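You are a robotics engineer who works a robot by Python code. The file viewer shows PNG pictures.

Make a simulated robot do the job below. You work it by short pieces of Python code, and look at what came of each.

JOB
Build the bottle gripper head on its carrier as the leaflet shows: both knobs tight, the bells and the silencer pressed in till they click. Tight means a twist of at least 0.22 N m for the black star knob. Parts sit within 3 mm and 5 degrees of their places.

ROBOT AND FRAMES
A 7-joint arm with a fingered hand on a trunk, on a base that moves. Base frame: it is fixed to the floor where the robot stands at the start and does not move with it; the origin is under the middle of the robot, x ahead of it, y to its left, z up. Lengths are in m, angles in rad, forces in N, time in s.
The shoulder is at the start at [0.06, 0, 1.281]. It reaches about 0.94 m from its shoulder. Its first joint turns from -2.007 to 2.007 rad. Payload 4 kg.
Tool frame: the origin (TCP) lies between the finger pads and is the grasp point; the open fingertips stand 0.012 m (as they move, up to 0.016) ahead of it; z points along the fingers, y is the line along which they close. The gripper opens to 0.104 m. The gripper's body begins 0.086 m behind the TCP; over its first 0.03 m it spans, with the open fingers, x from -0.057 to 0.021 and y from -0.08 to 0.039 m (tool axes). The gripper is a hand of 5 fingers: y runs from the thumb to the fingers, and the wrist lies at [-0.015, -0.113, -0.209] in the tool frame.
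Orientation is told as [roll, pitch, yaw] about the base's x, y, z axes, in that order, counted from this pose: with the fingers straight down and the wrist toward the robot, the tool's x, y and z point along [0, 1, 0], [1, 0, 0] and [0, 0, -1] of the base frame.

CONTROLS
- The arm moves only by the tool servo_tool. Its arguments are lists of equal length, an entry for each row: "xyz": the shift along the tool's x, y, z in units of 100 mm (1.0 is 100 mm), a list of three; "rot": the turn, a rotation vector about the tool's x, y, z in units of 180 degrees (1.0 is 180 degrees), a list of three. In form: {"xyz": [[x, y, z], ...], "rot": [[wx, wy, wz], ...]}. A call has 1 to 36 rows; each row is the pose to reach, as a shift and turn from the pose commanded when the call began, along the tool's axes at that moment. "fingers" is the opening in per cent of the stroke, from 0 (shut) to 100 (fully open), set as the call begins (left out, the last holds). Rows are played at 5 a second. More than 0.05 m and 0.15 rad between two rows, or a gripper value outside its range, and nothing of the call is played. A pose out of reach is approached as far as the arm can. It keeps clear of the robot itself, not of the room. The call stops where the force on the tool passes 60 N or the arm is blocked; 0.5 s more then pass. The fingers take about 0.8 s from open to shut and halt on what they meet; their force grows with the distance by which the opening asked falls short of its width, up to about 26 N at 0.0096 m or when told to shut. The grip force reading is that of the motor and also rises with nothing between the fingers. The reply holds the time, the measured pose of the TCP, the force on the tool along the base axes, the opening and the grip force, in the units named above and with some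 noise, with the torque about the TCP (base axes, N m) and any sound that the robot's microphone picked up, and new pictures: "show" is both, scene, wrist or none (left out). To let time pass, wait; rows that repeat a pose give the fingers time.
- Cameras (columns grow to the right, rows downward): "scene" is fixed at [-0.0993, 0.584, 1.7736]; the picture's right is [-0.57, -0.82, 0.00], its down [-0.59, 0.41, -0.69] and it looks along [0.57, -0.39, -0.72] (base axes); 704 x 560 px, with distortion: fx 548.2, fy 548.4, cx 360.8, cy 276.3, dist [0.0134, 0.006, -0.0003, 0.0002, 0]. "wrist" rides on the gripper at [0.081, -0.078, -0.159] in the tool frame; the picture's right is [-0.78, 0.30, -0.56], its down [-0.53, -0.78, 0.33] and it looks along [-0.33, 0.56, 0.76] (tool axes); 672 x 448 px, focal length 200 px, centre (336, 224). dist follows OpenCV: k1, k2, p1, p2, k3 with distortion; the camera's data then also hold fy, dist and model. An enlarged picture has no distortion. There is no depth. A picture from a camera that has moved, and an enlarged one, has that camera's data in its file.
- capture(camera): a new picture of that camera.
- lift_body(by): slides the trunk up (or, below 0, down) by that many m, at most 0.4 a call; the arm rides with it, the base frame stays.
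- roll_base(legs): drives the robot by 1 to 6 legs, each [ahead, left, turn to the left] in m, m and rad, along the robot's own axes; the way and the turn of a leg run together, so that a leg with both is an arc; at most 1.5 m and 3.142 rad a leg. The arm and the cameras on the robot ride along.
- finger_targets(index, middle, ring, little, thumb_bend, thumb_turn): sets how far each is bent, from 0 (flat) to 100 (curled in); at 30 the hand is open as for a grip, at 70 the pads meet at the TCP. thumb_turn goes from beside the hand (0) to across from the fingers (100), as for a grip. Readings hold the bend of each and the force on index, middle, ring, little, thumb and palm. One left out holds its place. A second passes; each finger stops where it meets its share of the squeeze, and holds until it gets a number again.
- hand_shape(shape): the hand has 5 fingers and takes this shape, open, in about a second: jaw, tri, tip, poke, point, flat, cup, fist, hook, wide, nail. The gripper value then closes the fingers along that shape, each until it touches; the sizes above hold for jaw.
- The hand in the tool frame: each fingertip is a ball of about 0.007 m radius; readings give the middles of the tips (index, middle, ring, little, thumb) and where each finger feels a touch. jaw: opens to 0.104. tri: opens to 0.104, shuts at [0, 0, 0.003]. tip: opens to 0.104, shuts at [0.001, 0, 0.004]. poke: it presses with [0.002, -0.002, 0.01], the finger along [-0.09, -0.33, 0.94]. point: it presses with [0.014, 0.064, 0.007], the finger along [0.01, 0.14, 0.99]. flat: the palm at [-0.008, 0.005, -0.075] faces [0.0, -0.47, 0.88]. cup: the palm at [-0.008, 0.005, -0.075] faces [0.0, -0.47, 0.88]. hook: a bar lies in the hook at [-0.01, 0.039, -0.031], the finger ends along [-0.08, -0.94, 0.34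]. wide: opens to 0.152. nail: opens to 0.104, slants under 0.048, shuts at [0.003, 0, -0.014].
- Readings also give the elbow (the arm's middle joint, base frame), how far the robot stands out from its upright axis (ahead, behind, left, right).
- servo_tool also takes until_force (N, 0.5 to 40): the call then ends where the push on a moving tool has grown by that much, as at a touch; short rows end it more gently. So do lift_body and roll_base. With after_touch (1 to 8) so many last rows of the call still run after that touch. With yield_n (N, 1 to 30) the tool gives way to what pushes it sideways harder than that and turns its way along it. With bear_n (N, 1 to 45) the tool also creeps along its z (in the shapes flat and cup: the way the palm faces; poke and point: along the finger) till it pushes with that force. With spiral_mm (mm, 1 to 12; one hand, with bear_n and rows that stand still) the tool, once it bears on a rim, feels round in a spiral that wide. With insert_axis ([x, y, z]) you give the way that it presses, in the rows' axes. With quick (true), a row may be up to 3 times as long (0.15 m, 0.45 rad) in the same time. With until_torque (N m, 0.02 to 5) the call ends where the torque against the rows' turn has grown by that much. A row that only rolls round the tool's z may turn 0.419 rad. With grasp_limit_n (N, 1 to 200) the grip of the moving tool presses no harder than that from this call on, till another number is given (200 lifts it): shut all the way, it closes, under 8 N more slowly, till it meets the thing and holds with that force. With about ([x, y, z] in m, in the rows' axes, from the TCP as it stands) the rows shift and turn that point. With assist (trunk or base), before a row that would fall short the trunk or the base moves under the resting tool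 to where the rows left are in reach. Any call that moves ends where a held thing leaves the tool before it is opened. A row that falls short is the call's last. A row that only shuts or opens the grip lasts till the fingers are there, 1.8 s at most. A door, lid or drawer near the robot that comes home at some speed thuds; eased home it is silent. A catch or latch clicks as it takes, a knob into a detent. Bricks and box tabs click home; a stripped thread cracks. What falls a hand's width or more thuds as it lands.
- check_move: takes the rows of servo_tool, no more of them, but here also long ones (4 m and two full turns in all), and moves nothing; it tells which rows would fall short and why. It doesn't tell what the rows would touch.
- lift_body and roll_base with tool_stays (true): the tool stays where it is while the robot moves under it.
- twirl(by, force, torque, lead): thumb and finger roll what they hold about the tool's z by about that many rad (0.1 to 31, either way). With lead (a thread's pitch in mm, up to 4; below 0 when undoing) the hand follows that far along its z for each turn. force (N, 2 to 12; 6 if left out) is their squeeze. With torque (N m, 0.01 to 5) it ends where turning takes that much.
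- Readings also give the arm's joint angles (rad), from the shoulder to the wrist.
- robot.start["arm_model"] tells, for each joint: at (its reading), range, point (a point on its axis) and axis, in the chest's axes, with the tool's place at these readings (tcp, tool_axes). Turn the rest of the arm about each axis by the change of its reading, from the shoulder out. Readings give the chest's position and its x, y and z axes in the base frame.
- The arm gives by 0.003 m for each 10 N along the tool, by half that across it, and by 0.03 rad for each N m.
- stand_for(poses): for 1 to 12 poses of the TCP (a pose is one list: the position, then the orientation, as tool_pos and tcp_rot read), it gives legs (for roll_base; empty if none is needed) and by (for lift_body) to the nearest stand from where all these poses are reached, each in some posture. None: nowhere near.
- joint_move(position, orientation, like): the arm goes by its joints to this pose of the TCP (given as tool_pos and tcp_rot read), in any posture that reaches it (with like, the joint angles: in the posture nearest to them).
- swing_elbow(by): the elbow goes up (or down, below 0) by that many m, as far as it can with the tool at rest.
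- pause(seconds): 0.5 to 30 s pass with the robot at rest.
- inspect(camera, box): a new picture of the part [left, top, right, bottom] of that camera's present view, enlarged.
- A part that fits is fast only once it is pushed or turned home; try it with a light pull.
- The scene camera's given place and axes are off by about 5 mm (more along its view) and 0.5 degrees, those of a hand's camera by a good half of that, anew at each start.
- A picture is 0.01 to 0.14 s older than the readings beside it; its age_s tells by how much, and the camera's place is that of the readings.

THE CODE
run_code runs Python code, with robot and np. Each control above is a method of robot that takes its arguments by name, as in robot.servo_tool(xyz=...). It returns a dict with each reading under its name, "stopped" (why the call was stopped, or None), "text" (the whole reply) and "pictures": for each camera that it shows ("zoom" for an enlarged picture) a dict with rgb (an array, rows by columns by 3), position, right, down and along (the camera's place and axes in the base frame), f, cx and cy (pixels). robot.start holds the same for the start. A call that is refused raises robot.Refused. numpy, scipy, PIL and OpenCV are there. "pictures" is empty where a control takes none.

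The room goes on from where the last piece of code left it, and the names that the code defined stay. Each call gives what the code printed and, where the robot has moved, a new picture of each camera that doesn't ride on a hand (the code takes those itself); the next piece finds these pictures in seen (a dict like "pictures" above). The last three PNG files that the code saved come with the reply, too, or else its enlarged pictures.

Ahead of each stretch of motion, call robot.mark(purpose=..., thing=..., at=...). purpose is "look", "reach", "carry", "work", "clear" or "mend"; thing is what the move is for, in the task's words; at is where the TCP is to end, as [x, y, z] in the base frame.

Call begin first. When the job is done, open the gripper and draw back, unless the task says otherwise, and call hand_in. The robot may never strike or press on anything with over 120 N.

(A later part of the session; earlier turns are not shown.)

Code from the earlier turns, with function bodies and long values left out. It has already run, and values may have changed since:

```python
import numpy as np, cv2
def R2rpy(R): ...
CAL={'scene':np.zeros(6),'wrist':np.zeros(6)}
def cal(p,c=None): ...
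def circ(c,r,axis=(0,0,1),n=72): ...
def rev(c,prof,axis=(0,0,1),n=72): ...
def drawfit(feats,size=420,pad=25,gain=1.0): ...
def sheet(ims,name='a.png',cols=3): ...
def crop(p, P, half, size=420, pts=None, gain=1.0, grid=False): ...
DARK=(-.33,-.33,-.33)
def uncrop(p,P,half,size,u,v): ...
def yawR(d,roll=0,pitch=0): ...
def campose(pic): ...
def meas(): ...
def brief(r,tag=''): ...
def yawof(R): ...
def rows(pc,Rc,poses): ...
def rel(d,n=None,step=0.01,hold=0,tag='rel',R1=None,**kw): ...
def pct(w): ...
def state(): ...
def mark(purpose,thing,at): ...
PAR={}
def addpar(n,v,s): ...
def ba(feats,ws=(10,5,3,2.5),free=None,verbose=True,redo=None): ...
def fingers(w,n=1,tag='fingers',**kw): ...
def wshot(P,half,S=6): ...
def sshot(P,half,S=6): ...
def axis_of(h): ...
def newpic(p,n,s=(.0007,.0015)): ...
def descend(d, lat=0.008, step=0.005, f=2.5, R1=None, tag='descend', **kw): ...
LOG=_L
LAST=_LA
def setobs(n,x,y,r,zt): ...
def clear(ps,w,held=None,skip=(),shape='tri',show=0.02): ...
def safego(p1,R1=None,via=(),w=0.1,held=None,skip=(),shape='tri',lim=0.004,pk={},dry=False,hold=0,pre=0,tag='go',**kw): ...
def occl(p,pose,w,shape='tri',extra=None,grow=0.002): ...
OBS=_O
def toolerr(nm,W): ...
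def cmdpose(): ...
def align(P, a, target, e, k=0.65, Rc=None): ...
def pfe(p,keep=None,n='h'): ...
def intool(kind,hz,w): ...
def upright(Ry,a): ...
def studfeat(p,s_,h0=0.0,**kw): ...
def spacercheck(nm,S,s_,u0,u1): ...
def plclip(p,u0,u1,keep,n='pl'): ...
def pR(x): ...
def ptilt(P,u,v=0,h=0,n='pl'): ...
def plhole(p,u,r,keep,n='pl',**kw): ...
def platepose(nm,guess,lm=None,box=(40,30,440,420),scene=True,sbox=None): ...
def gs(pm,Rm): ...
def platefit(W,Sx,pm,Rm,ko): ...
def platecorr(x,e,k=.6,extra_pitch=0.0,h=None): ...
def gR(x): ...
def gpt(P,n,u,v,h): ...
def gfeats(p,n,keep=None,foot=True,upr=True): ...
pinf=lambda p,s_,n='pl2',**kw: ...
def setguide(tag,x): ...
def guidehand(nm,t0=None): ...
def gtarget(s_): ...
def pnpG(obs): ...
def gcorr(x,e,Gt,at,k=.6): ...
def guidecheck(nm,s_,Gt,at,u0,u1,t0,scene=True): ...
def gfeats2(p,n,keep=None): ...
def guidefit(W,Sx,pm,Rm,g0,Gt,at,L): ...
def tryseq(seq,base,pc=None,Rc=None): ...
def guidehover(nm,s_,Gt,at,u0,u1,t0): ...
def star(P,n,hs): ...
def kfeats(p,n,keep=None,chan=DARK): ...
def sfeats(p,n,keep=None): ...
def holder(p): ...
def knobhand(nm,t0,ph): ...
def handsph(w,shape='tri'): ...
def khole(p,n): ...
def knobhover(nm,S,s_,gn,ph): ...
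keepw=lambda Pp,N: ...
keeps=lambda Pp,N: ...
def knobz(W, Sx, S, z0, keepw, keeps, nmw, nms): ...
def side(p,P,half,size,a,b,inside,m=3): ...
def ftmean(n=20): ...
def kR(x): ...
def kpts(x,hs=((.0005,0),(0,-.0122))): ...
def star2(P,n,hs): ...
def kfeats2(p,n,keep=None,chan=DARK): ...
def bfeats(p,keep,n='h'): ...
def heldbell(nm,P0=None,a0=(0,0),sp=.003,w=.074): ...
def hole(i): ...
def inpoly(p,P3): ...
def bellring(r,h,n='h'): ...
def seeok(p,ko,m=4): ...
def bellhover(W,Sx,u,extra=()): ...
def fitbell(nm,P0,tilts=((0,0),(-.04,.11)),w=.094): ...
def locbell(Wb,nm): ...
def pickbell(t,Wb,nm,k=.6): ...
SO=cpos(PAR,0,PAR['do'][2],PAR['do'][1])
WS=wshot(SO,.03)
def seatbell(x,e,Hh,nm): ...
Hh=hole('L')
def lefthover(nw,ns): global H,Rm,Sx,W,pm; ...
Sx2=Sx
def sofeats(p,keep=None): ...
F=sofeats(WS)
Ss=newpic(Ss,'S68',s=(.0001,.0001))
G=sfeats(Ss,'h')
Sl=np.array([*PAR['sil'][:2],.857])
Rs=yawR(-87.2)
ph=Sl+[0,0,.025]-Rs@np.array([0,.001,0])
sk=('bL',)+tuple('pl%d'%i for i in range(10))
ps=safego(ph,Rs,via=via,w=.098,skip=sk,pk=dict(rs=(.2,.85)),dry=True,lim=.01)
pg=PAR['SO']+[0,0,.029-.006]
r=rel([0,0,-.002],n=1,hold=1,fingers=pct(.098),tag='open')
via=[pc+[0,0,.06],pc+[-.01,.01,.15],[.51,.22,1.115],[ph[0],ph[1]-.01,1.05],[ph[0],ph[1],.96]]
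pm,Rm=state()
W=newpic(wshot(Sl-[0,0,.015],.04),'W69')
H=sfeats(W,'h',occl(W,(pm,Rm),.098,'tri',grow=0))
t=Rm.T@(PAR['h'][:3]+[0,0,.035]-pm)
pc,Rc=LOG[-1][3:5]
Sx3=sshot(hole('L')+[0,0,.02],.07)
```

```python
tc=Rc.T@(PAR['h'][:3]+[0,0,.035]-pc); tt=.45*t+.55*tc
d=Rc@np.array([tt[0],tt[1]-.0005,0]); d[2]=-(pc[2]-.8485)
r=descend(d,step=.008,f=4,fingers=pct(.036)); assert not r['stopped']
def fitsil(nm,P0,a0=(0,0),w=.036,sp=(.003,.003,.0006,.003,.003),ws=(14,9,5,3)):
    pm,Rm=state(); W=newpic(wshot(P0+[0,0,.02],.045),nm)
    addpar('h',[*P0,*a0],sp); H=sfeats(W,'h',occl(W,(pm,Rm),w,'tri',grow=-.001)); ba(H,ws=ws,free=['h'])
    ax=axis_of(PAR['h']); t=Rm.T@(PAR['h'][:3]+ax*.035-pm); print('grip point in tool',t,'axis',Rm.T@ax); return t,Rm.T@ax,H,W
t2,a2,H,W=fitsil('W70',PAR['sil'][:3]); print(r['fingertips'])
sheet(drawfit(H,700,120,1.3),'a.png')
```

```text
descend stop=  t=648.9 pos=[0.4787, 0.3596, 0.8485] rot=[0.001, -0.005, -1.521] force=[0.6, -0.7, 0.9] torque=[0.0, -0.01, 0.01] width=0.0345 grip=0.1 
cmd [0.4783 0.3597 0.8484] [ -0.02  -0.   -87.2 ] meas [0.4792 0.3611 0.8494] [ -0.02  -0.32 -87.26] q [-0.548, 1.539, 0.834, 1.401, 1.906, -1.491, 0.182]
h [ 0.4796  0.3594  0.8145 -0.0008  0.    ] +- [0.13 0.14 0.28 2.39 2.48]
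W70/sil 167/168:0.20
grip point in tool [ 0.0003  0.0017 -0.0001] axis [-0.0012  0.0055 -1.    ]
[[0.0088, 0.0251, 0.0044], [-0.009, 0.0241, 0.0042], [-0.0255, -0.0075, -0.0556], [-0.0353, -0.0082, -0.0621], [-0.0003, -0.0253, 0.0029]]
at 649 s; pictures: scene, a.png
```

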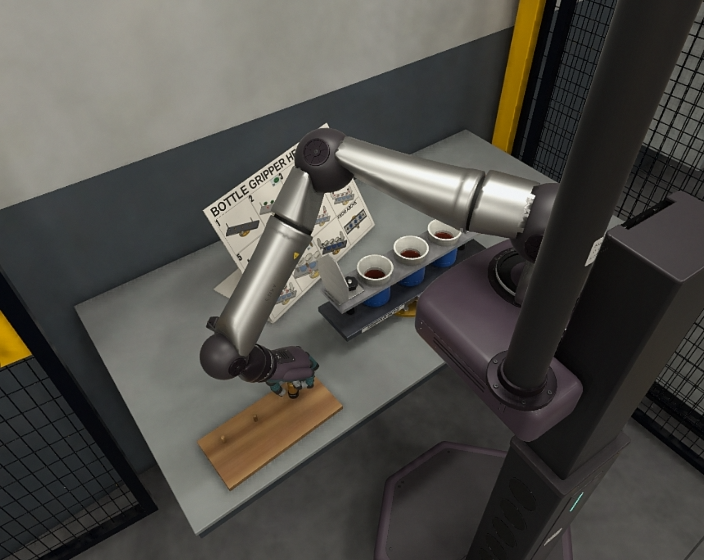

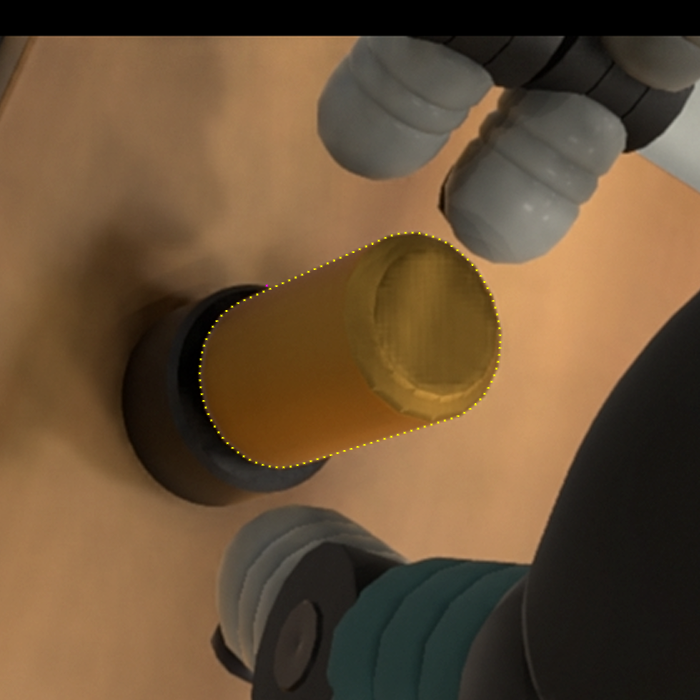

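```python
r=fingers(0,n=2,grasp_limit_n=10,tag='grip'); print(r.get('touch'))
if r['finger forces'][4]<5: r=fingers(0,n=2,tag='grip+'); print(r.get('touch'))
t2,a2,H,W=fitsil('W71',PAR['sil'][:3],w=.012,sp=(.003,.003,.0006,.05,.05))
ims=drawfit(H,700,120,1.3)
if r['finger forces'][4]>5 and min(r['finger forces'][:2])>1:
    mark('carry','silencer',PAR['SO']+[0,0,.021])
    r=rel([0,0,.03],n=5,until_force=6,tag='lift'); print(r['fingertips'],r['finger forces'],r.get('touch'))
    pm,Rm=meas(); t2,a2,H,W=fitsil('W72',pm+Rm@(t2-a2*.035),w=.012,sp=(.003,.003,.001,.05,.05)); ims+=drawfit(H,700,120,1.3)
sheet(ims,'a.png')
```

```text
grip stop=  t=651.5 pos=[0.4776, 0.3617, 0.8492] rot=[0.001, -0.005, -1.521] force=[0.4, -1.0, 0.1] torque=[-0.01, -0.05, 0.0] width=0.0103 grip=7.1 {'mean force': [0.07, -0.33, 0.09]}
   tips [[0.0093, 0.0089, 0.0046], [-0.009, 0.0114, 0.0041], [-0.0247, -0.0059, -0.065], [-0.037, -0.0061, -0.0702], [-0.0002, -0.0158, 0.0032]] [3.6, 2.8, 0.1, 0.0, 6.5, 0.0]
[[0.0071, 0.0061, 0.0055], [-0.006, 0.0065, 0.0037], None, None, [-0.0015, -0.0102, 0.0022]]
cmd [0.4783 0.3596 0.8484] [ -0.01   0.   -87.2 ] meas [0.4785 0.3604 0.8501] [  0.07  -0.23 -87.17] q [-0.546, 1.538, 0.834, 1.405, 1.906, -1.489, 0.183]
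h [ 0.4783  0.3589  0.8141 -0.0455  0.0314] +- [0.14 0.17 0.56 7.16 8.72]
W71/sil 69/81:0.30
grip point in tool [-0.0017  0.0003  0.0011] axis [-0.0426 -0.0295 -0.9987]
lift stop=  t=653.2 pos=[0.4788, 0.3591, 0.878] rot=[0.001, -0.005, -1.521] force=[0.6, 0.1, -0.5] torque=[0.02, -0.03, 0.0] width=0.0103 grip=7.8 
[[0.0093, 0.0089, 0.0046], [-0.009, 0.0114, 0.0041], [-0.026, -0.0051, -0.0648], [-0.037, -0.0061, -0.0702], [-0.0002, -0.0158, 0.0032]] [3.4, 2.7, 0.1, 0.0, 6.4, 0.1] [[0.0059, 0.0058, 0.0047], [-0.006, 0.0065, 0.0041], None, None, [-0.0007, -0.0102, 0.0027]]
cmd [0.4783 0.3596 0.8784] [ -0.01   0.   -87.2 ] meas [0.4786 0.3596 0.8792] [ -0.03  -0.29 -87.25] q [-0.524, 1.477, 0.862, 1.457, 1.934, -1.518, 0.19]
h [ 0.478   0.358   0.8435 -0.0292  0.044 ] +- [ 0.19  0.24  0.86  9.43 11.48]
W72/sil 62/79:0.42
grip point in tool [-0.0016  0.      0.0008] axis [-0.0275 -0.0403 -0.9988]
at 653 s; pictures: scene, a.png
```

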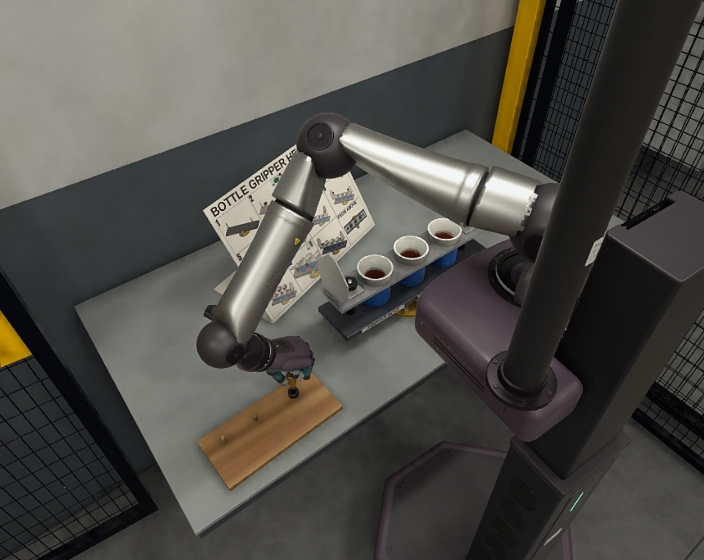

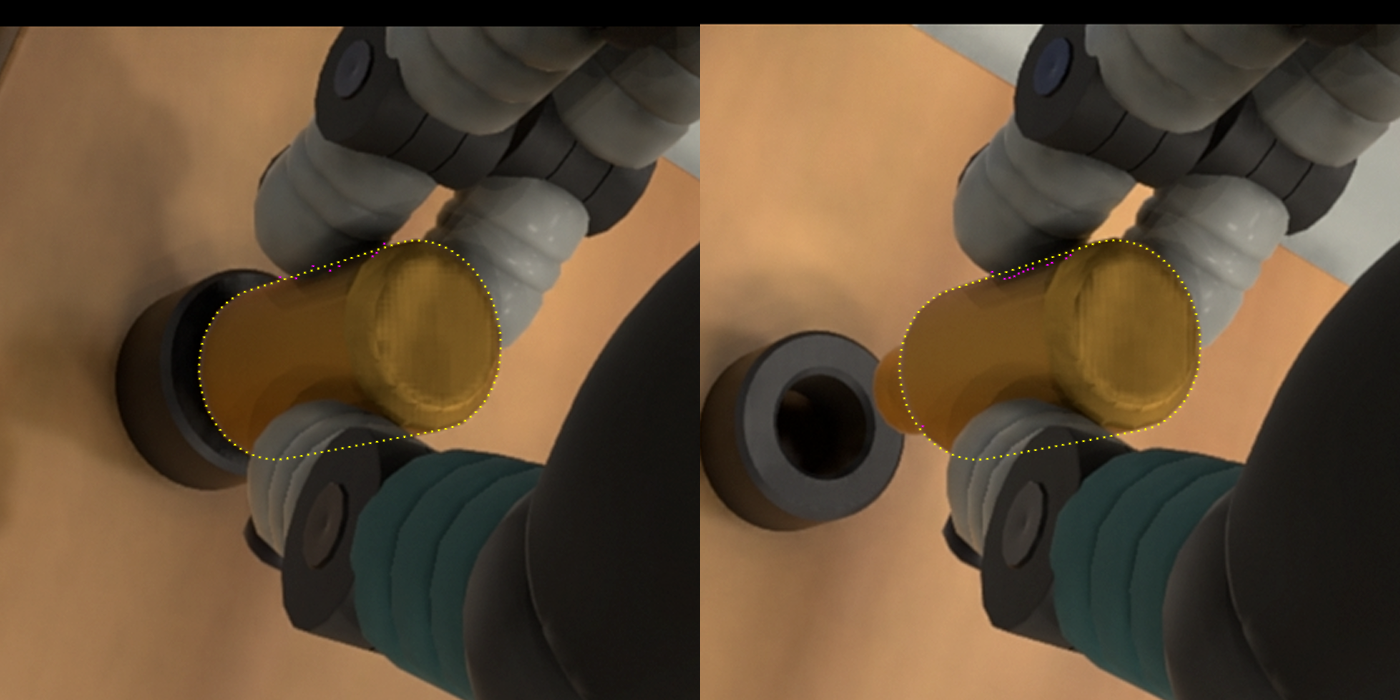

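```python
P0=PAR['h'][:3].copy(); Ss=sshot(P0+[0,0,.015],.035)
pts=rev(P0,[(.005,0),(.005,.0138),(.009,.0138),(.009,.041)],axis_of(PAR['h']),n=36)
sheet([crop(Ss,P0+[0,0,.015],.03,800,gain=1.3),crop(Ss,P0+[0,0,.015],.03,800,gain=1.3,pts=pts)],'a.png')
```

```text
at 653 s; pictures: a.png
```

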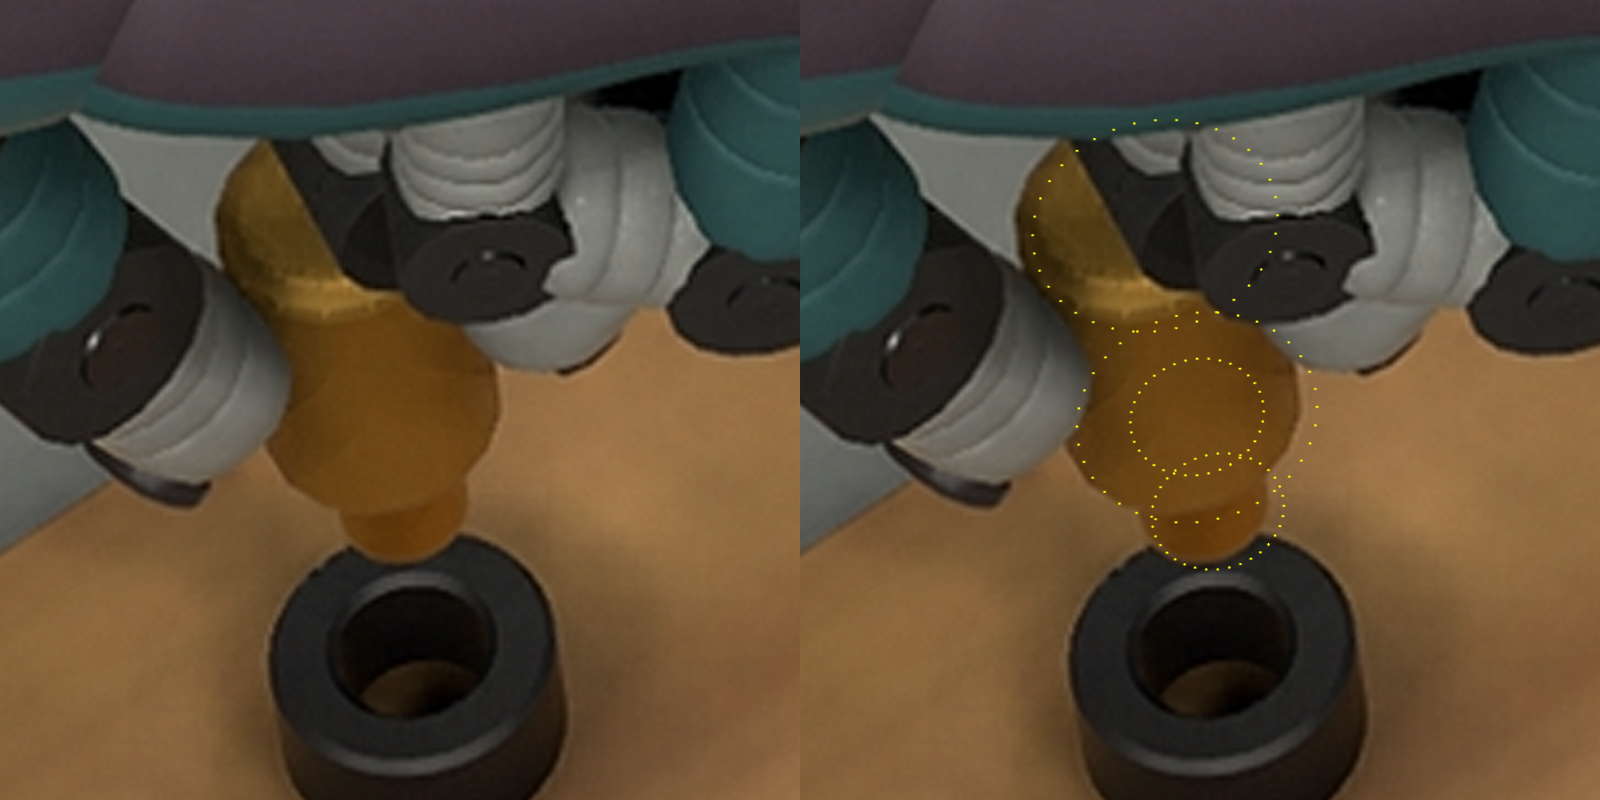

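```python
pm,Rm=meas(); Cc=P0+[0,0,.015]; Ss=newpic(Ss,'S72',s=(.0002,.0002))
W=newpic(wshot(P0+[0,0,.01],.06),'W73',s=(.001,.002))
def boxes(p,P,half,size,bs):
    B=[np.r_[uncrop(p,P,half,size,b[0],b[1]),uncrop(p,P,half,size,b[2],b[3])] for b in bs]
    return lambda Pp,N: np.any([(Pp[:,0]>b[0])&(Pp[:,1]>b[1])&(Pp[:,0]<b[2])&(Pp[:,1]<b[3]) for b in B],0) if len(Pp) else np.zeros(0,bool)
addpar('dst',[.0048,.0,.001],[.0005,.002,.0005]); addpar('ho',[*PAR['sil'][:2],.8258,.0102,.0062],[.0005,.0005,.002,.001,.001])
def stemf(p,keep): 
    body=inpoly(p,lambda:rev(PAR['h'][:3],[(.009,.0138),(.009,.041)],axis_of(PAR['h'])))
    return dict(p=p,nm='stem',dep=['h','dst'],f=lambda P:rev(P['h'][:3],[(P['dst'][0]-P['dst'][2],P['dst'][1]),(P['dst'][0],P['dst'][1]+P['dst'][2]),(P['dst'][0],.02)],axis_of(P['h'])),chan=None,thr=1.2,step=2,keep=lambda Pp,N:(body(Pp,N)<-3)&keep(Pp,N))
def bodyf(p,keep):
    st=inpoly(p,lambda:rev(PAR['h'][:3],[(.0052,0),(.0052,.0138)],axis_of(PAR['h'])))
    F=sfeats(p,'h',lambda Pp,N:keep(Pp,N)&(st(Pp,N)<-2))[0]; F.update(step=2,thr=1.5); return F
allk=lambda Pp,N:np.ones(len(Pp),bool)
def hof(p,keep): return dict(p=p,nm='holder',dep=['ho'],f=lambda P:rev([*P['ho'][:2],0],[(.011,.8125),(.011,P['ho'][2]-.0007),(.0103,P['ho'][2])]),chan=DARK,thr=2,step=3,keep=keep)
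kw=occl(W,(pm,Rm),.012,'tri',grow=0.0)
nos=lambda p:(lambda st:(lambda Pp,N:st(Pp,N)<-6))(inpoly(p,lambda:rev(PAR['h'][:3],[(.0052,0),(.009,.0138),(.009,.04)],axis_of(PAR['h']))))
LH=[hof(W,nos(W)),hof(Ss,nos(Ss))]; ba(LH,ws=(12,8,4,3),free=['ho','W73'])
addpar('h',[*(P0+[0,.0012,0]),-.035,.035],[.002,.002,.001,.06,.06])
kS=boxes(Ss,Cc,.03,800,[(200,150,262,255),(255,445,520,530),(485,365,520,450)])
F=[bodyf(W,kw),stemf(W,allk),bodyf(Ss,kS),stemf(Ss,allk)]
ba(F+LH,ws=(10,6,4,3),free=['h','dst','W73','ho'])
pt,Rt=campose(cal(W,CAL['wrist']+PAR['W73'])); ax=axis_of(PAR['h']); tS=Rt.T@(PAR['h'][:3]+ax*PAR['dst'][1]-pt); aS=Rt.T@ax; print('stem tip in tool',tS,'axis',aS,'lag',toolerr('W73',W))
sheet(drawfit(F+LH,800,30,1.3),'a.png')
```

```text
ho [0.4799 0.3594 0.8237 0.0102 0.0062] +- [0.07 0.06 0.18 1.   1.  ]
W73 [-0.0014 -0.0002  0.0003  0.0002 -0.0012  0.0003] +- [0.46 0.45 0.6  1.78 1.8  1.97]
W73/holder 110/111:0.07; S72/holder 61/61:0.10
h [ 0.4793  0.3584  0.8432 -0.0232  0.0514] +- [0.08 0.06 0.16 2.42 2.25]
dst [ 0.0048 -0.0013  0.0009] +- [0.06 0.51 0.49]
W73 [-0.0014 -0.0002  0.0004 -0.     -0.0013  0.0002] +- [0.44 0.36 0.56 1.62 1.74 1.89]
ho [0.4799 0.3594 0.8237 0.0102 0.0062] +- [0.08 0.05 0.17 1.   1.  ]
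W73/sil 40/60:0.92; W73/stem 30/36:0.25; S72/sil 36/36:0.15; S72/stem 20/20:0.18; W73/holder 106/107:0.06; S72/holder 63/63:0.11
stem tip in tool [-0.0002  0.0022  0.036 ] axis [-0.0193 -0.0492 -0.9986] lag [ 0.0015  0.0001 -0.0003]
at 653 s; pictures: a.png
```

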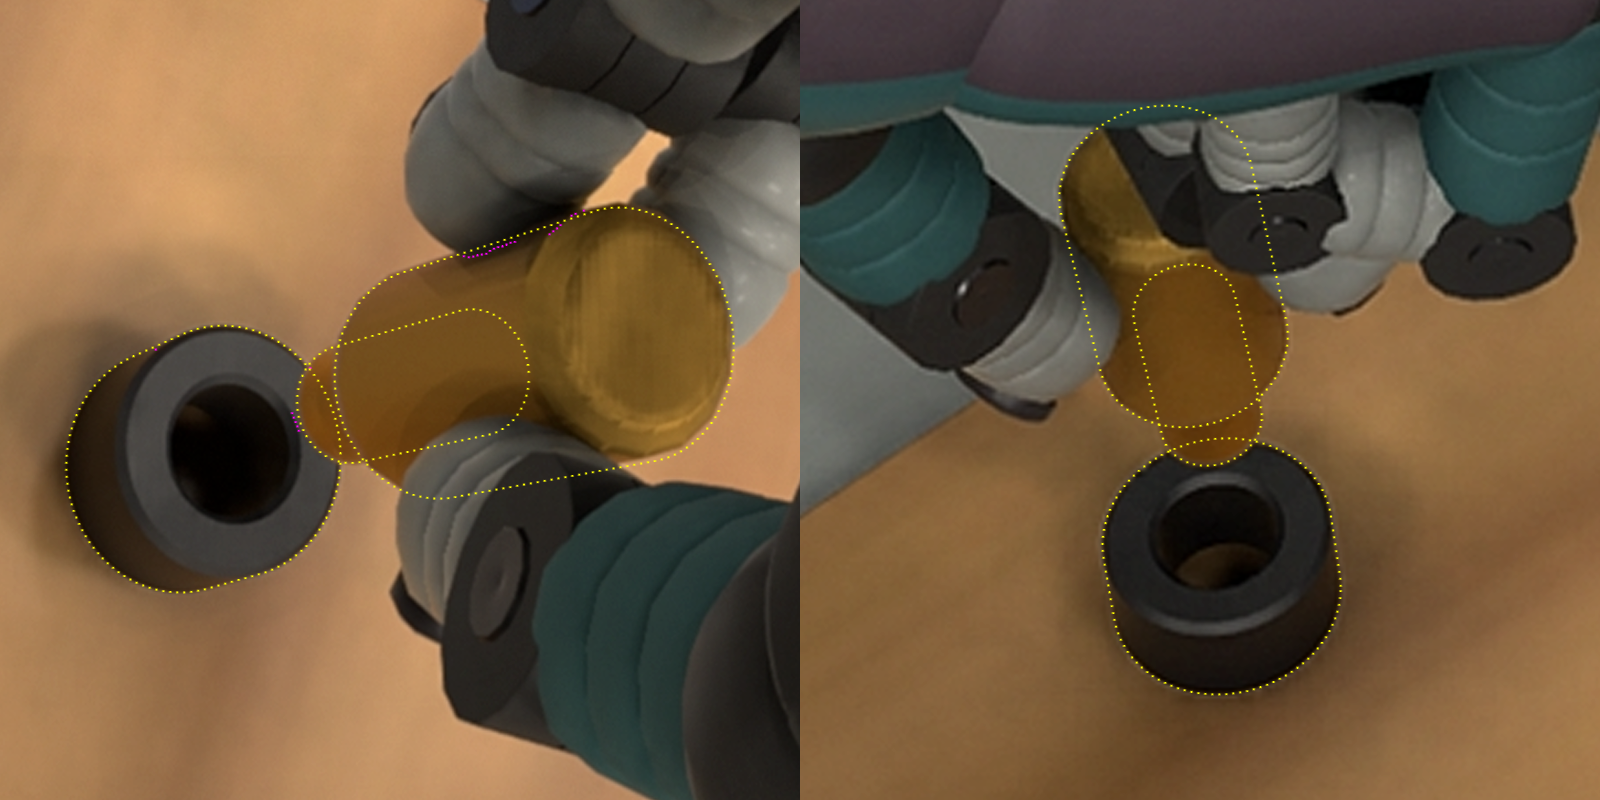

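```python
OBS.pop('sil',None); SOc=PAR['SO'].copy(); HS_=np.array([(0,.001,z,.009 if z<.02 else .005) for z in (0,.008,.014,.024,.031)])
R1=upright(Rs,aS); p1=SOc+[0,0,.005]-R1@tS; pc,Rc=cmdpose(); print(np.degrees(R2rpy(R1)))
via=[pc+[-.003,-.01,.06],[.465,.22,.975],[.478,.06,.975],[p1[0],p1[1],.965]]
safego(p1,R1,via=via,w=.014,held=HS_,skip=('so',),pk=dict(acc=.013,rs=(.1,.8)),lim=.008)
r=LAST['r']; print(r['fingertips'],r['finger forces'],r.get('touch'))
pm,Rm=state(); W=newpic(wshot(SOc+[0,0,.015],.05),'W74',s=(.001,.002))
sheet([crop(W,SOc+[0,0,.012],.04,900,gain=1.1)],'a.png')
```

```text
[ -1.1048   2.8161 -87.2272]
14 rows; clearance {} | every row is in reach
go stop=  t=656.7 pos=[0.4957, -0.0142, 0.916] rot=[-0.019, 0.05, -1.523] force=[-0.1, -0.2, -0.4] torque=[-0.02, 0.03, 0.01] width=0.0087 grip=6.5 
   elbow [0.5192, -0.0937, 1.4245] q [0.431, 1.131, 0.599, 2.285, 1.374, -1.155, 0.082]
[[0.0092, 0.008, 0.0044], [-0.009, 0.0114, 0.0041], [-0.0252, -0.0048, -0.066], [-0.037, -0.0067, -0.071], [-0.0002, -0.0158, 0.0032]] [3.6, 4.0, 0.0, 0.0, 5.9, 0.0] [[0.0055, 0.0049, 0.0047], [-0.0055, 0.007, 0.0042], None, None, [-0.0003, -0.0098, 0.0033]]
cmd [ 0.4956 -0.0123  0.914 ] [ -1.09   2.83 -87.23] meas [ 0.4971 -0.0138  0.916 ] [ -1.17   2.82 -87.26] q [0.431, 1.131, 0.599, 2.285, 1.374, -1.155, 0.082]
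at 657 s; pictures: scene, a.png
```

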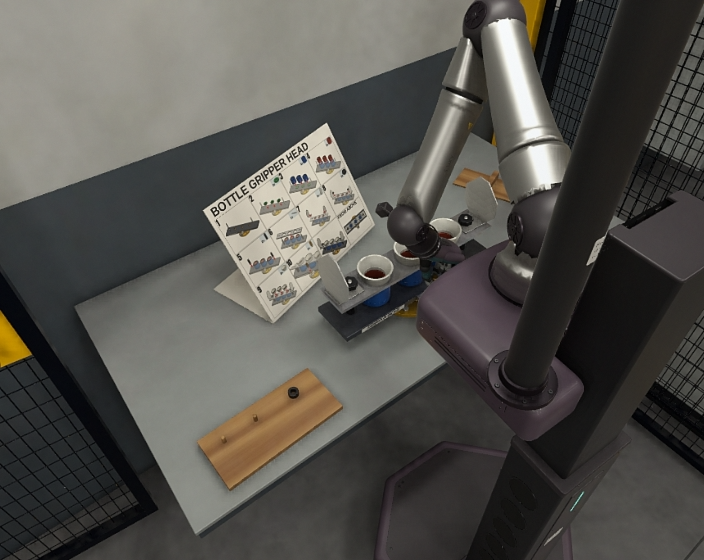

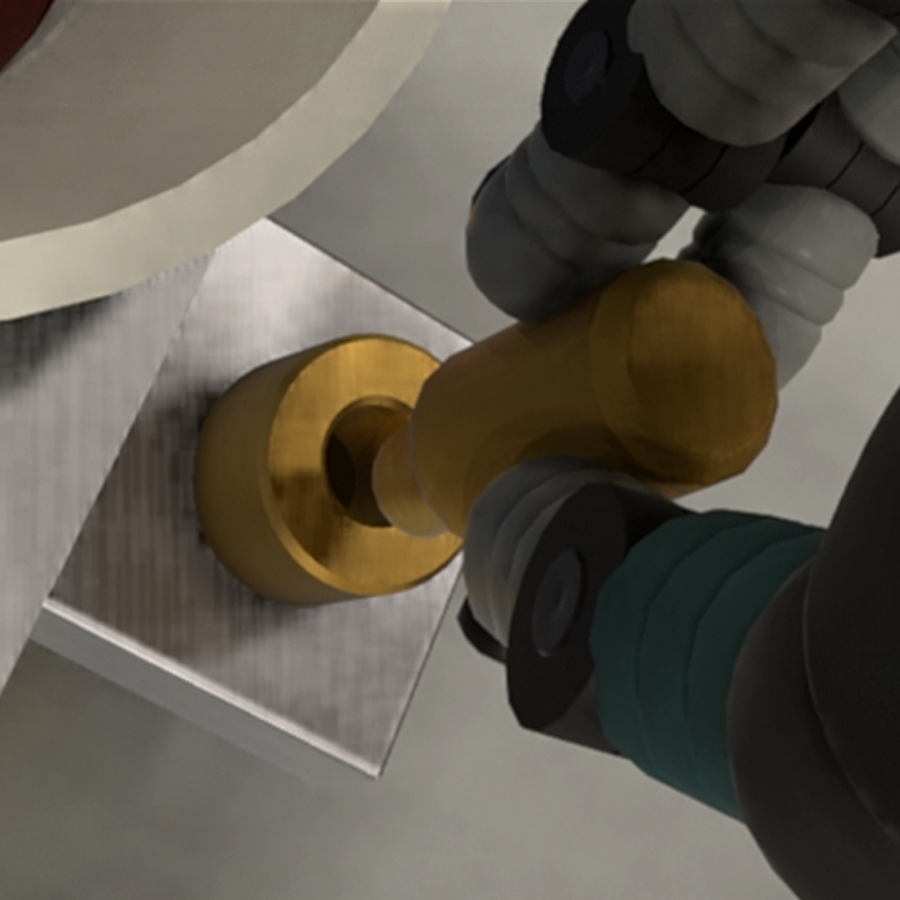

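```python
def silhover(nm,starts=((0,0),(0,-.06),(0,-.12),(.05,-.08),(-.05,-.08)),W=None,grip=np.array([-.001,0.0,-.0003])):
    global F,LH
    pm,Rm=meas()
    if W is None: W=newpic(wshot(SOc+[0,0,.015],.05),nm,s=(.001,.002))
    kw=occl(W,(pm,Rm),.012,'tri',grow=0.0); best=[]
    G=pm+Rm@grip
    for a in starts:
        ax=np.array([a[0],a[1],1.]); ax/=np.linalg.norm(ax)
        addpar('h',[*(G-ax*.035),*a],[.005,.005,.0006,.15,.15]); F=[bodyf(W,kw),stemf(W,allk)]; F[0]['keep']=(lambda k0:(lambda Pp,N:k0(Pp,N)))(F[0]['keep'])
        ba(F,ws=(16,10,6,4,3),free=['h'],verbose=False); best.append((sum((abs(f['d'])<1.2).sum() for f in F),sum(f['n'] for f in F),PAR['h'].copy()))
    print([(int(b[0]),b[1],b[2].round(4).tolist()) for b in best]); x=max(best,key=lambda b:b[0])[2]
    addpar('h',x,[.005,.005,.0006,.15,.15])
    ks=lambda Pp,N:nos(W)(Pp,N)&kw(Pp,N)
    LH=sofeats(W,ks)+[dict(p=W,nm='sosil',dep=['SO'],f=lambda P:rev(P['SO'],[(.0119,-.0156),(.0119,-.0007),(.0112,0)]),chan=None,thr=2,step=3,keep=ks)]
    p0=np.array(campose(cal(W,CAL['wrist']+PAR[nm]))[0]); ba(LH,ws=(14,9,5,3),free=[nm])
    PAR['h'][:3]+=np.array(campose(cal(W,CAL['wrist']+PAR[nm]))[0])-p0; addpar('h',PAR['h'],[.005,.005,.0006,.15,.15])
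    F=[bodyf(W,kw),stemf(W,allk)]; ba(F,ws=(8,5,3,3),free=['h'])
    x=PAR['h'].copy(); ax=axis_of(x); tip=x[:3]+ax*PAR['dst'][1]; e=toolerr(nm,W); pt,Rt=campose(cal(W,CAL['wrist']+PAR[nm]))
    print('tip-socket',tip-SOc,'tilt deg',np.degrees(x[3:]),'lag',e,'tip in tool',Rt.T@(tip-pt),'grip pt',Rt.T@(x[:3]+ax*.035-pt))
    return x,tip,e,W
x,tip,e,W=silhover('W74',W=W)
Sx=sshot(SOc+[0,0,.03],.04)
sheet(drawfit(F+LH,900,30,1.3)+[crop(Sx,SOc+[0,0,.03],.04,900,gain=1.5,pts=rev(x[:3],[(.009,.0138),(.009,.041)],axis_of(x),n=36))],'a.png')
```

```text
[(44, 102, [0.4951, -0.0123, 0.8812, -0.0336, -0.0278]), (88, 107, [0.4946, -0.0101, 0.8818, 0.0228, -0.0998]), (89, 107, [0.4947, -0.0101, 0.882, 0.0228, -0.0993]), (88, 106, [0.4946, -0.0101, 0.8819, 0.0229, -0.0991]), (55, 132, [0.5004, -0.0082, 0.8818, -0.3944, -0.3158])]
W74 [0.0004 0.0008 0.001  0.0006 0.0003 0.0007] +- [0.37 0.38 0.41 1.69 1.67 1.89]
W74/sotop 55/81:0.29; W74/sobore 29/33:0.30; W74/sosil 98/108:0.20
h [ 0.4938 -0.0102  0.8815  0.0219 -0.0985] +- [0.22 0.19 0.56 3.96 5.6 ]
W74/sil 46/64:0.37; W74/stem 41/42:0.16
tip-socket [-0.001   0.0027  0.0071] tilt deg [ 1.2571 -5.6439] lag [ 0.0005 -0.0017  0.0013] tip in tool [-0.0011 -0.0014  0.0351] grip pt [-0.0012  0.0004 -0.0012]
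at 657 s; pictures: a.png
```

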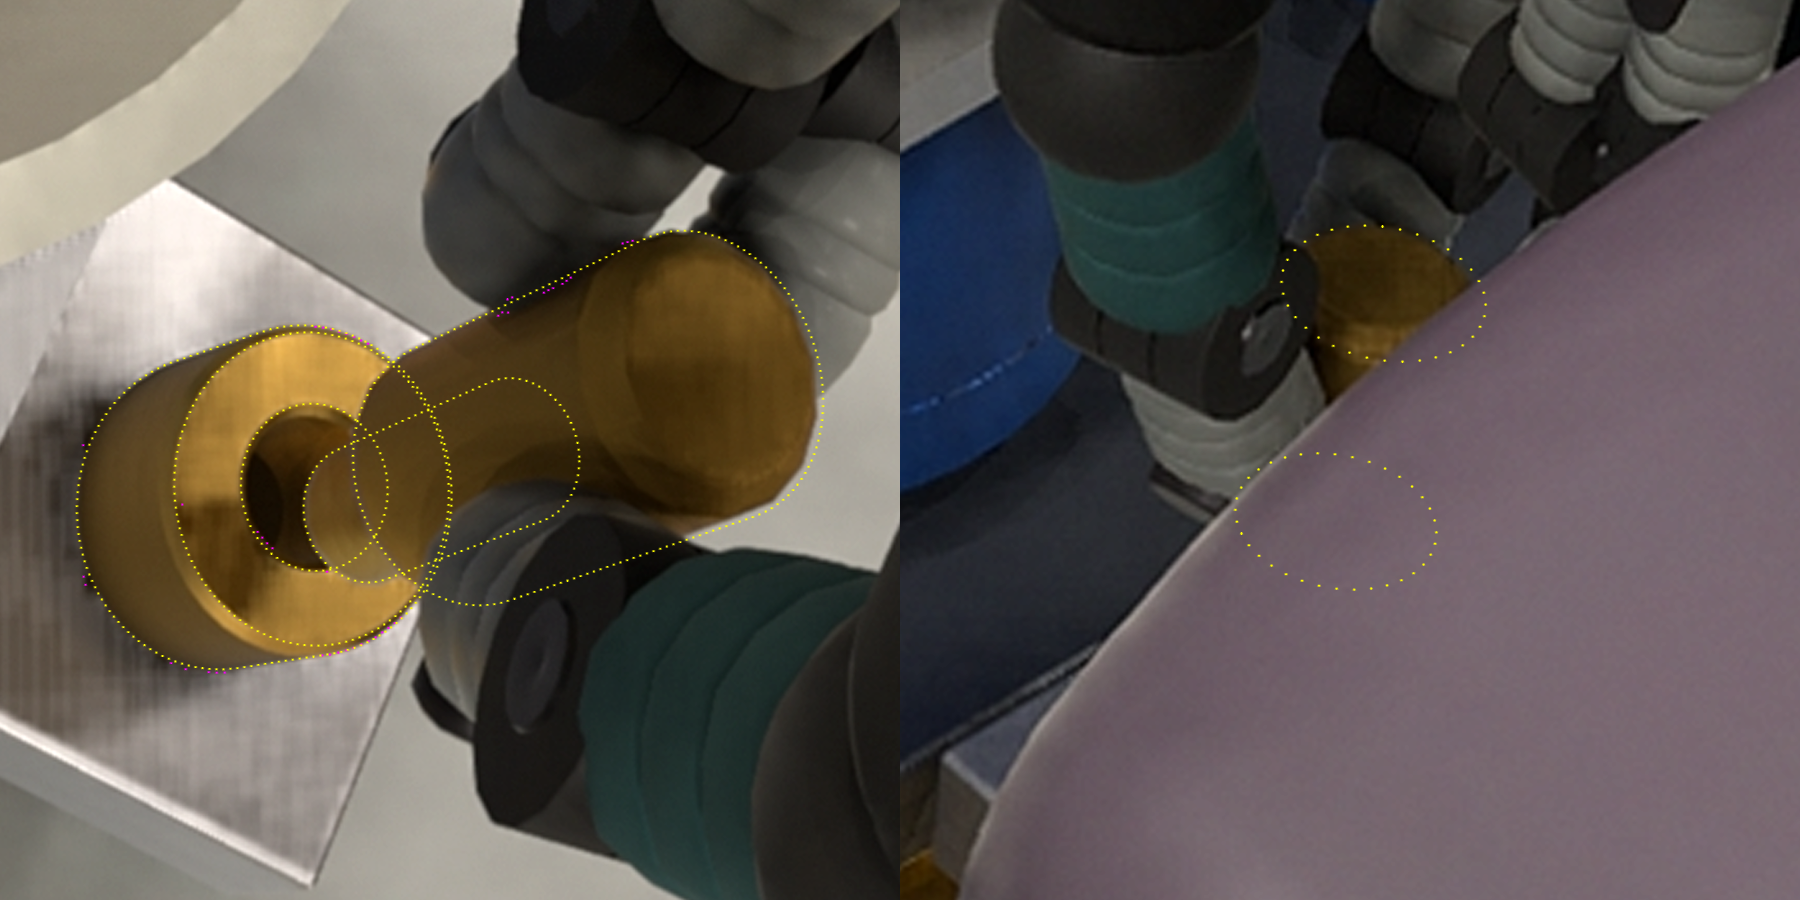

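```python
d,R1=align(tip,axis_of(x),SOc,e,k=.5); d[2]+=.003; print(d,np.degrees(R2rpy(R1)))
pc,Rc=cmdpose(); print(clear([(pc,Rc),(pc+d,R1),(pc+d-[0,0,.02],R1)],.014,skip=('so','car'),show=.03))
r=rel(d,n=3,R1=R1,until_force=3,tag='level'); print(r['fingertips'],r['finger forces']); state()
x,tip,e,W=silhover('W75',starts=((0,0),(0,-.04),(0,.04)))
sheet(drawfit(F+LH,900,30,1.3),'a.png')
```

```text
[ 0.0005 -0.0001 -0.0032] [ -0.1108  -2.8393 -87.2263]
{'pl3': (0.025, 2, 3), 'pl4': (0.019, 1, 2), 'pl5': (0.024, 2, 13), 'pl6': (0.027, 2, 13), 'bM': (0.025, 2, 4)}
level stop=  t=658.1 pos=[0.497, -0.0157, 0.9117] rot=[-0.002, -0.05, -1.525] force=[-0.7, 0.3, 0.1] torque=[0.02, -0.01, -0.02] width=0.0092 grip=7.7 
[[0.0092, 0.008, 0.0044], [-0.009, 0.0114, 0.0041], [-0.0252, -0.0048, -0.066], [-0.037, -0.0067, -0.071], [-0.0002, -0.0158, 0.0032]] [3.6, 3.9, 0.0, 0.0, 5.9, 0.1]
cmd [ 0.4961 -0.0125  0.9108] [ -0.11  -2.84 -87.22] meas [ 0.4977 -0.0122  0.9116] [ -0.14  -3.01 -87.32] q [0.335, 1.182, 0.576, 2.255, 1.393, -1.251, 0.162]
[(88, 105, [0.496, -0.0114, 0.8774, 0.003, -0.0129]), (89, 105, [0.496, -0.0114, 0.8774, 0.0032, -0.0137]), (89, 105, [0.496, -0.0114, 0.8774, 0.0032, -0.0136])]
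W75 [ 0.0011 -0.0004  0.0008  0.0006  0.0017 -0.0003] +- [0.36 0.37 0.37 1.66 1.67 1.85]
W75/sotop 75/76:0.12; W75/sobore 24/24:0.33; W75/sosil 95/106:0.21
h [ 0.4951 -0.0126  0.8783  0.0052 -0.0094] +- [0.22 0.26 0.56 3.81 5.36]
W75/sil 51/63:0.29; W75/stem 40/43:0.27
tip-socket [0.0003 0.0002 0.0039] tilt deg [ 0.2954 -0.5374] lag [ 0.0005 -0.0011  0.0012] tip in tool [-0.0011 -0.002   0.0347] grip pt [-0.0011  0.0003 -0.0016]
at 658 s; pictures: scene, a.png
```

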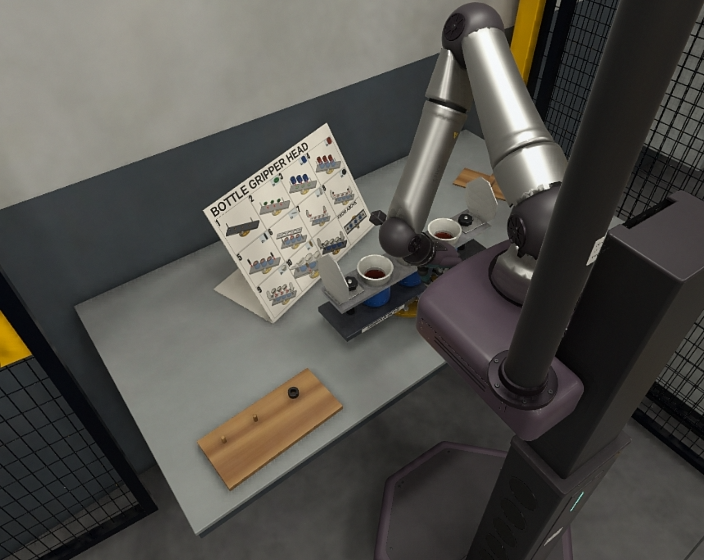

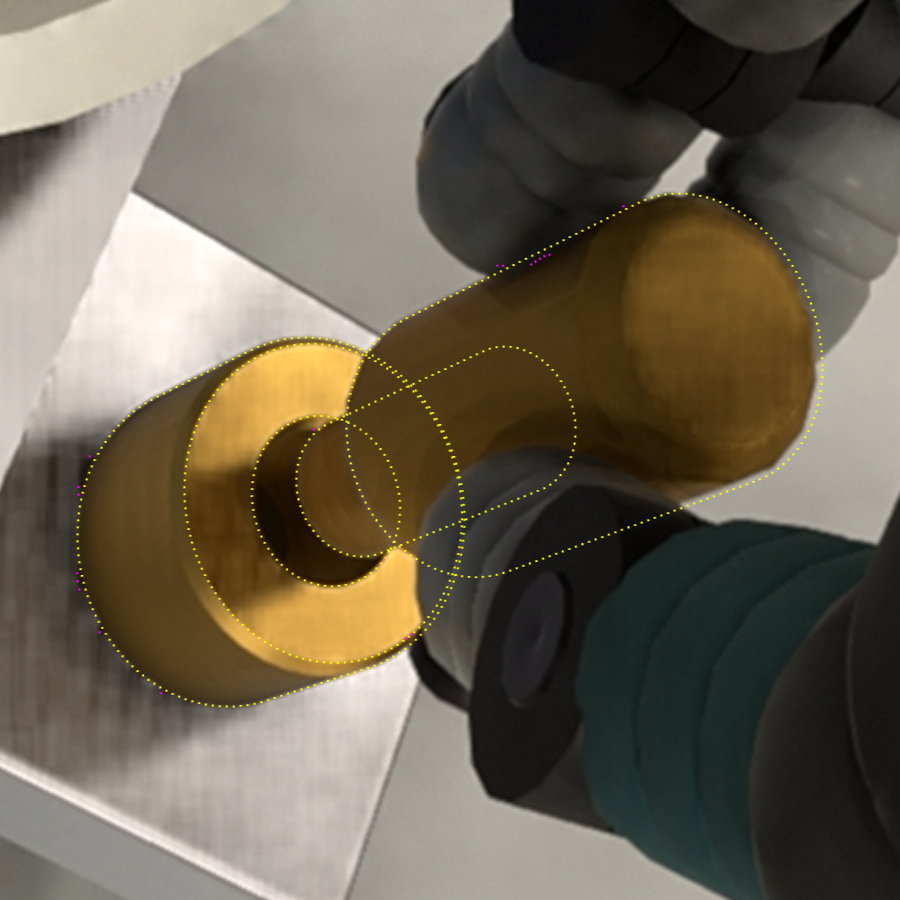

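```python
z00=LOG[-1][3][2]
r=descend([.0002,-.0002,-.019],lat=.002,step=.002,f=2.5); print(r['fingertips'],r['finger forces']); pm,Rm=state(); print('went',z00-LOG[-1][3][2])
W=newpic(wshot(SOc+[0,0,.012],.05),'W76',s=(.001,.002))
sheet([crop(W,SOc+[0,0,.008],.035,900,gain=1.3)],'a.png')
```

```text
descend stop=  t=660.7 pos=[0.4952, -0.0129, 0.8933] rot=[0.0, -0.05, -1.525] force=[0.5, 0.3, 0.7] torque=[-0.01, 0.0, 0.02] width=0.0093 grip=6.8 
[[0.0092, 0.008, 0.0044], [-0.0078, 0.0113, 0.0034], [-0.0252, -0.0048, -0.066], [-0.037, -0.0067, -0.071], [-0.0002, -0.0158, 0.0032]] [4.2, 4.5, 0.1, 0.0, 6.7, 0.1]
cmd [ 0.4963 -0.0127  0.8918] [ -0.11  -2.84 -87.22] meas [ 0.4965 -0.0122  0.8949] [  0.01  -2.96 -87.31] q [0.314, 1.236, 0.545, 2.225, 1.358, -1.248, 0.194]
went 0.019000086119141057
at 661 s; pictures: scene, a.png
```

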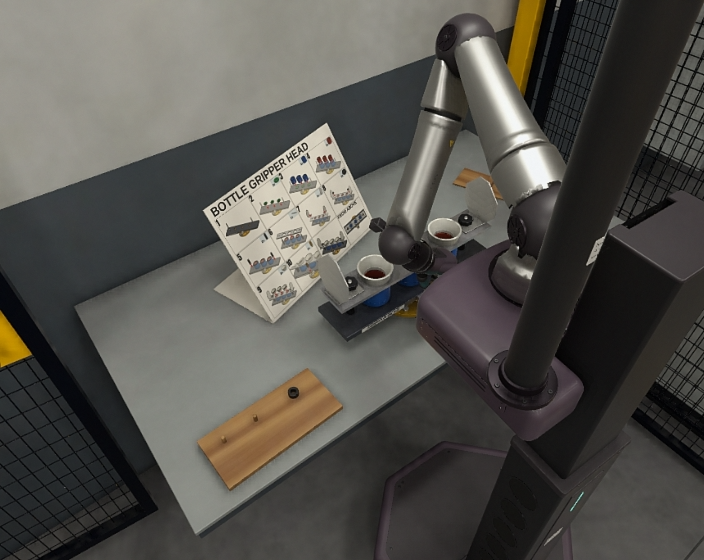

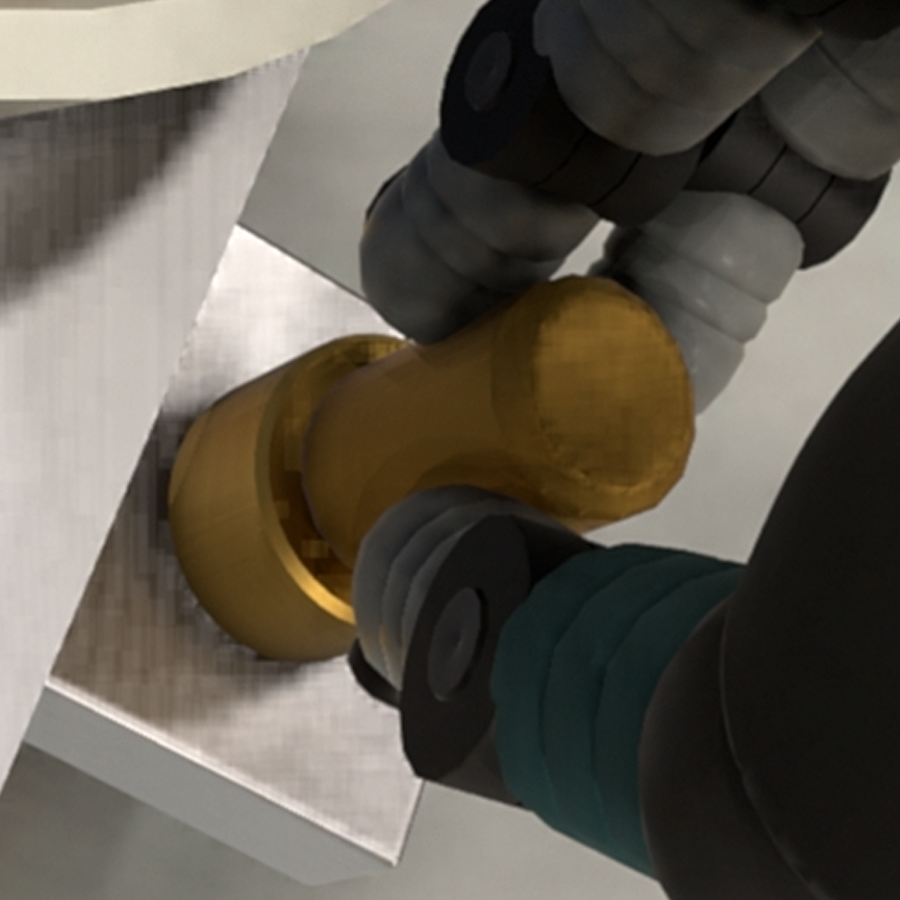

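```python
pc,Rc=cmdpose(); mark('work','silencer',pc-[0,0,.001])
ps=[(pc,Rc)]+[(pc-[0,0,.001*(i+1)],Rc) for i in range(6)]
r=brief(robot.servo_tool(**rows(pc,Rc,ps),fingers=0,grasp_limit_n=16,until_force=11),'press'); print(r['fingertips'],r['finger forces']); pm,Rm=state()
Wp=W; W=newpic(wshot(SOc+[0,0,.012],.05),'W77',s=(.001,.002))
sheet([crop(Wp,SOc+[0,0,.008],.035,800,gain=1.3),crop(W,SOc+[0,0,.008],.035,800,gain=1.3)],'a.png')
```

```text
press stop= stopped in row 7: the force on the tool changed by as much as was asked; the commanded pos t=662.9 pos=[0.4966, -0.0126, 0.8916] rot=[-0.002, -0.05, -1.525] force=[-0.5, 0.3, 2.9] torque=[-0.03, -0.01, 0.02] width=0.0101 grip=15.9 {'heard': 'snap'}
[[0.0092, 0.008, 0.0044], [-0.0092, 0.0103, 0.0028], [-0.0252, -0.0048, -0.066], [-0.037, -0.0067, -0.071], [-0.0014, -0.0146, 0.0024]] [9.3, 10.1, 0.1, 0.1, 15.2, 0.0]
cmd [ 0.4963 -0.0129  0.8905] [ -0.11  -2.85 -87.23] meas [ 0.4968 -0.012   0.8925] [ -0.12  -2.9  -87.22] q [0.312, 1.241, 0.541, 2.222, 1.356, -1.244, 0.194]
at 663 s; pictures: scene, a.png
```

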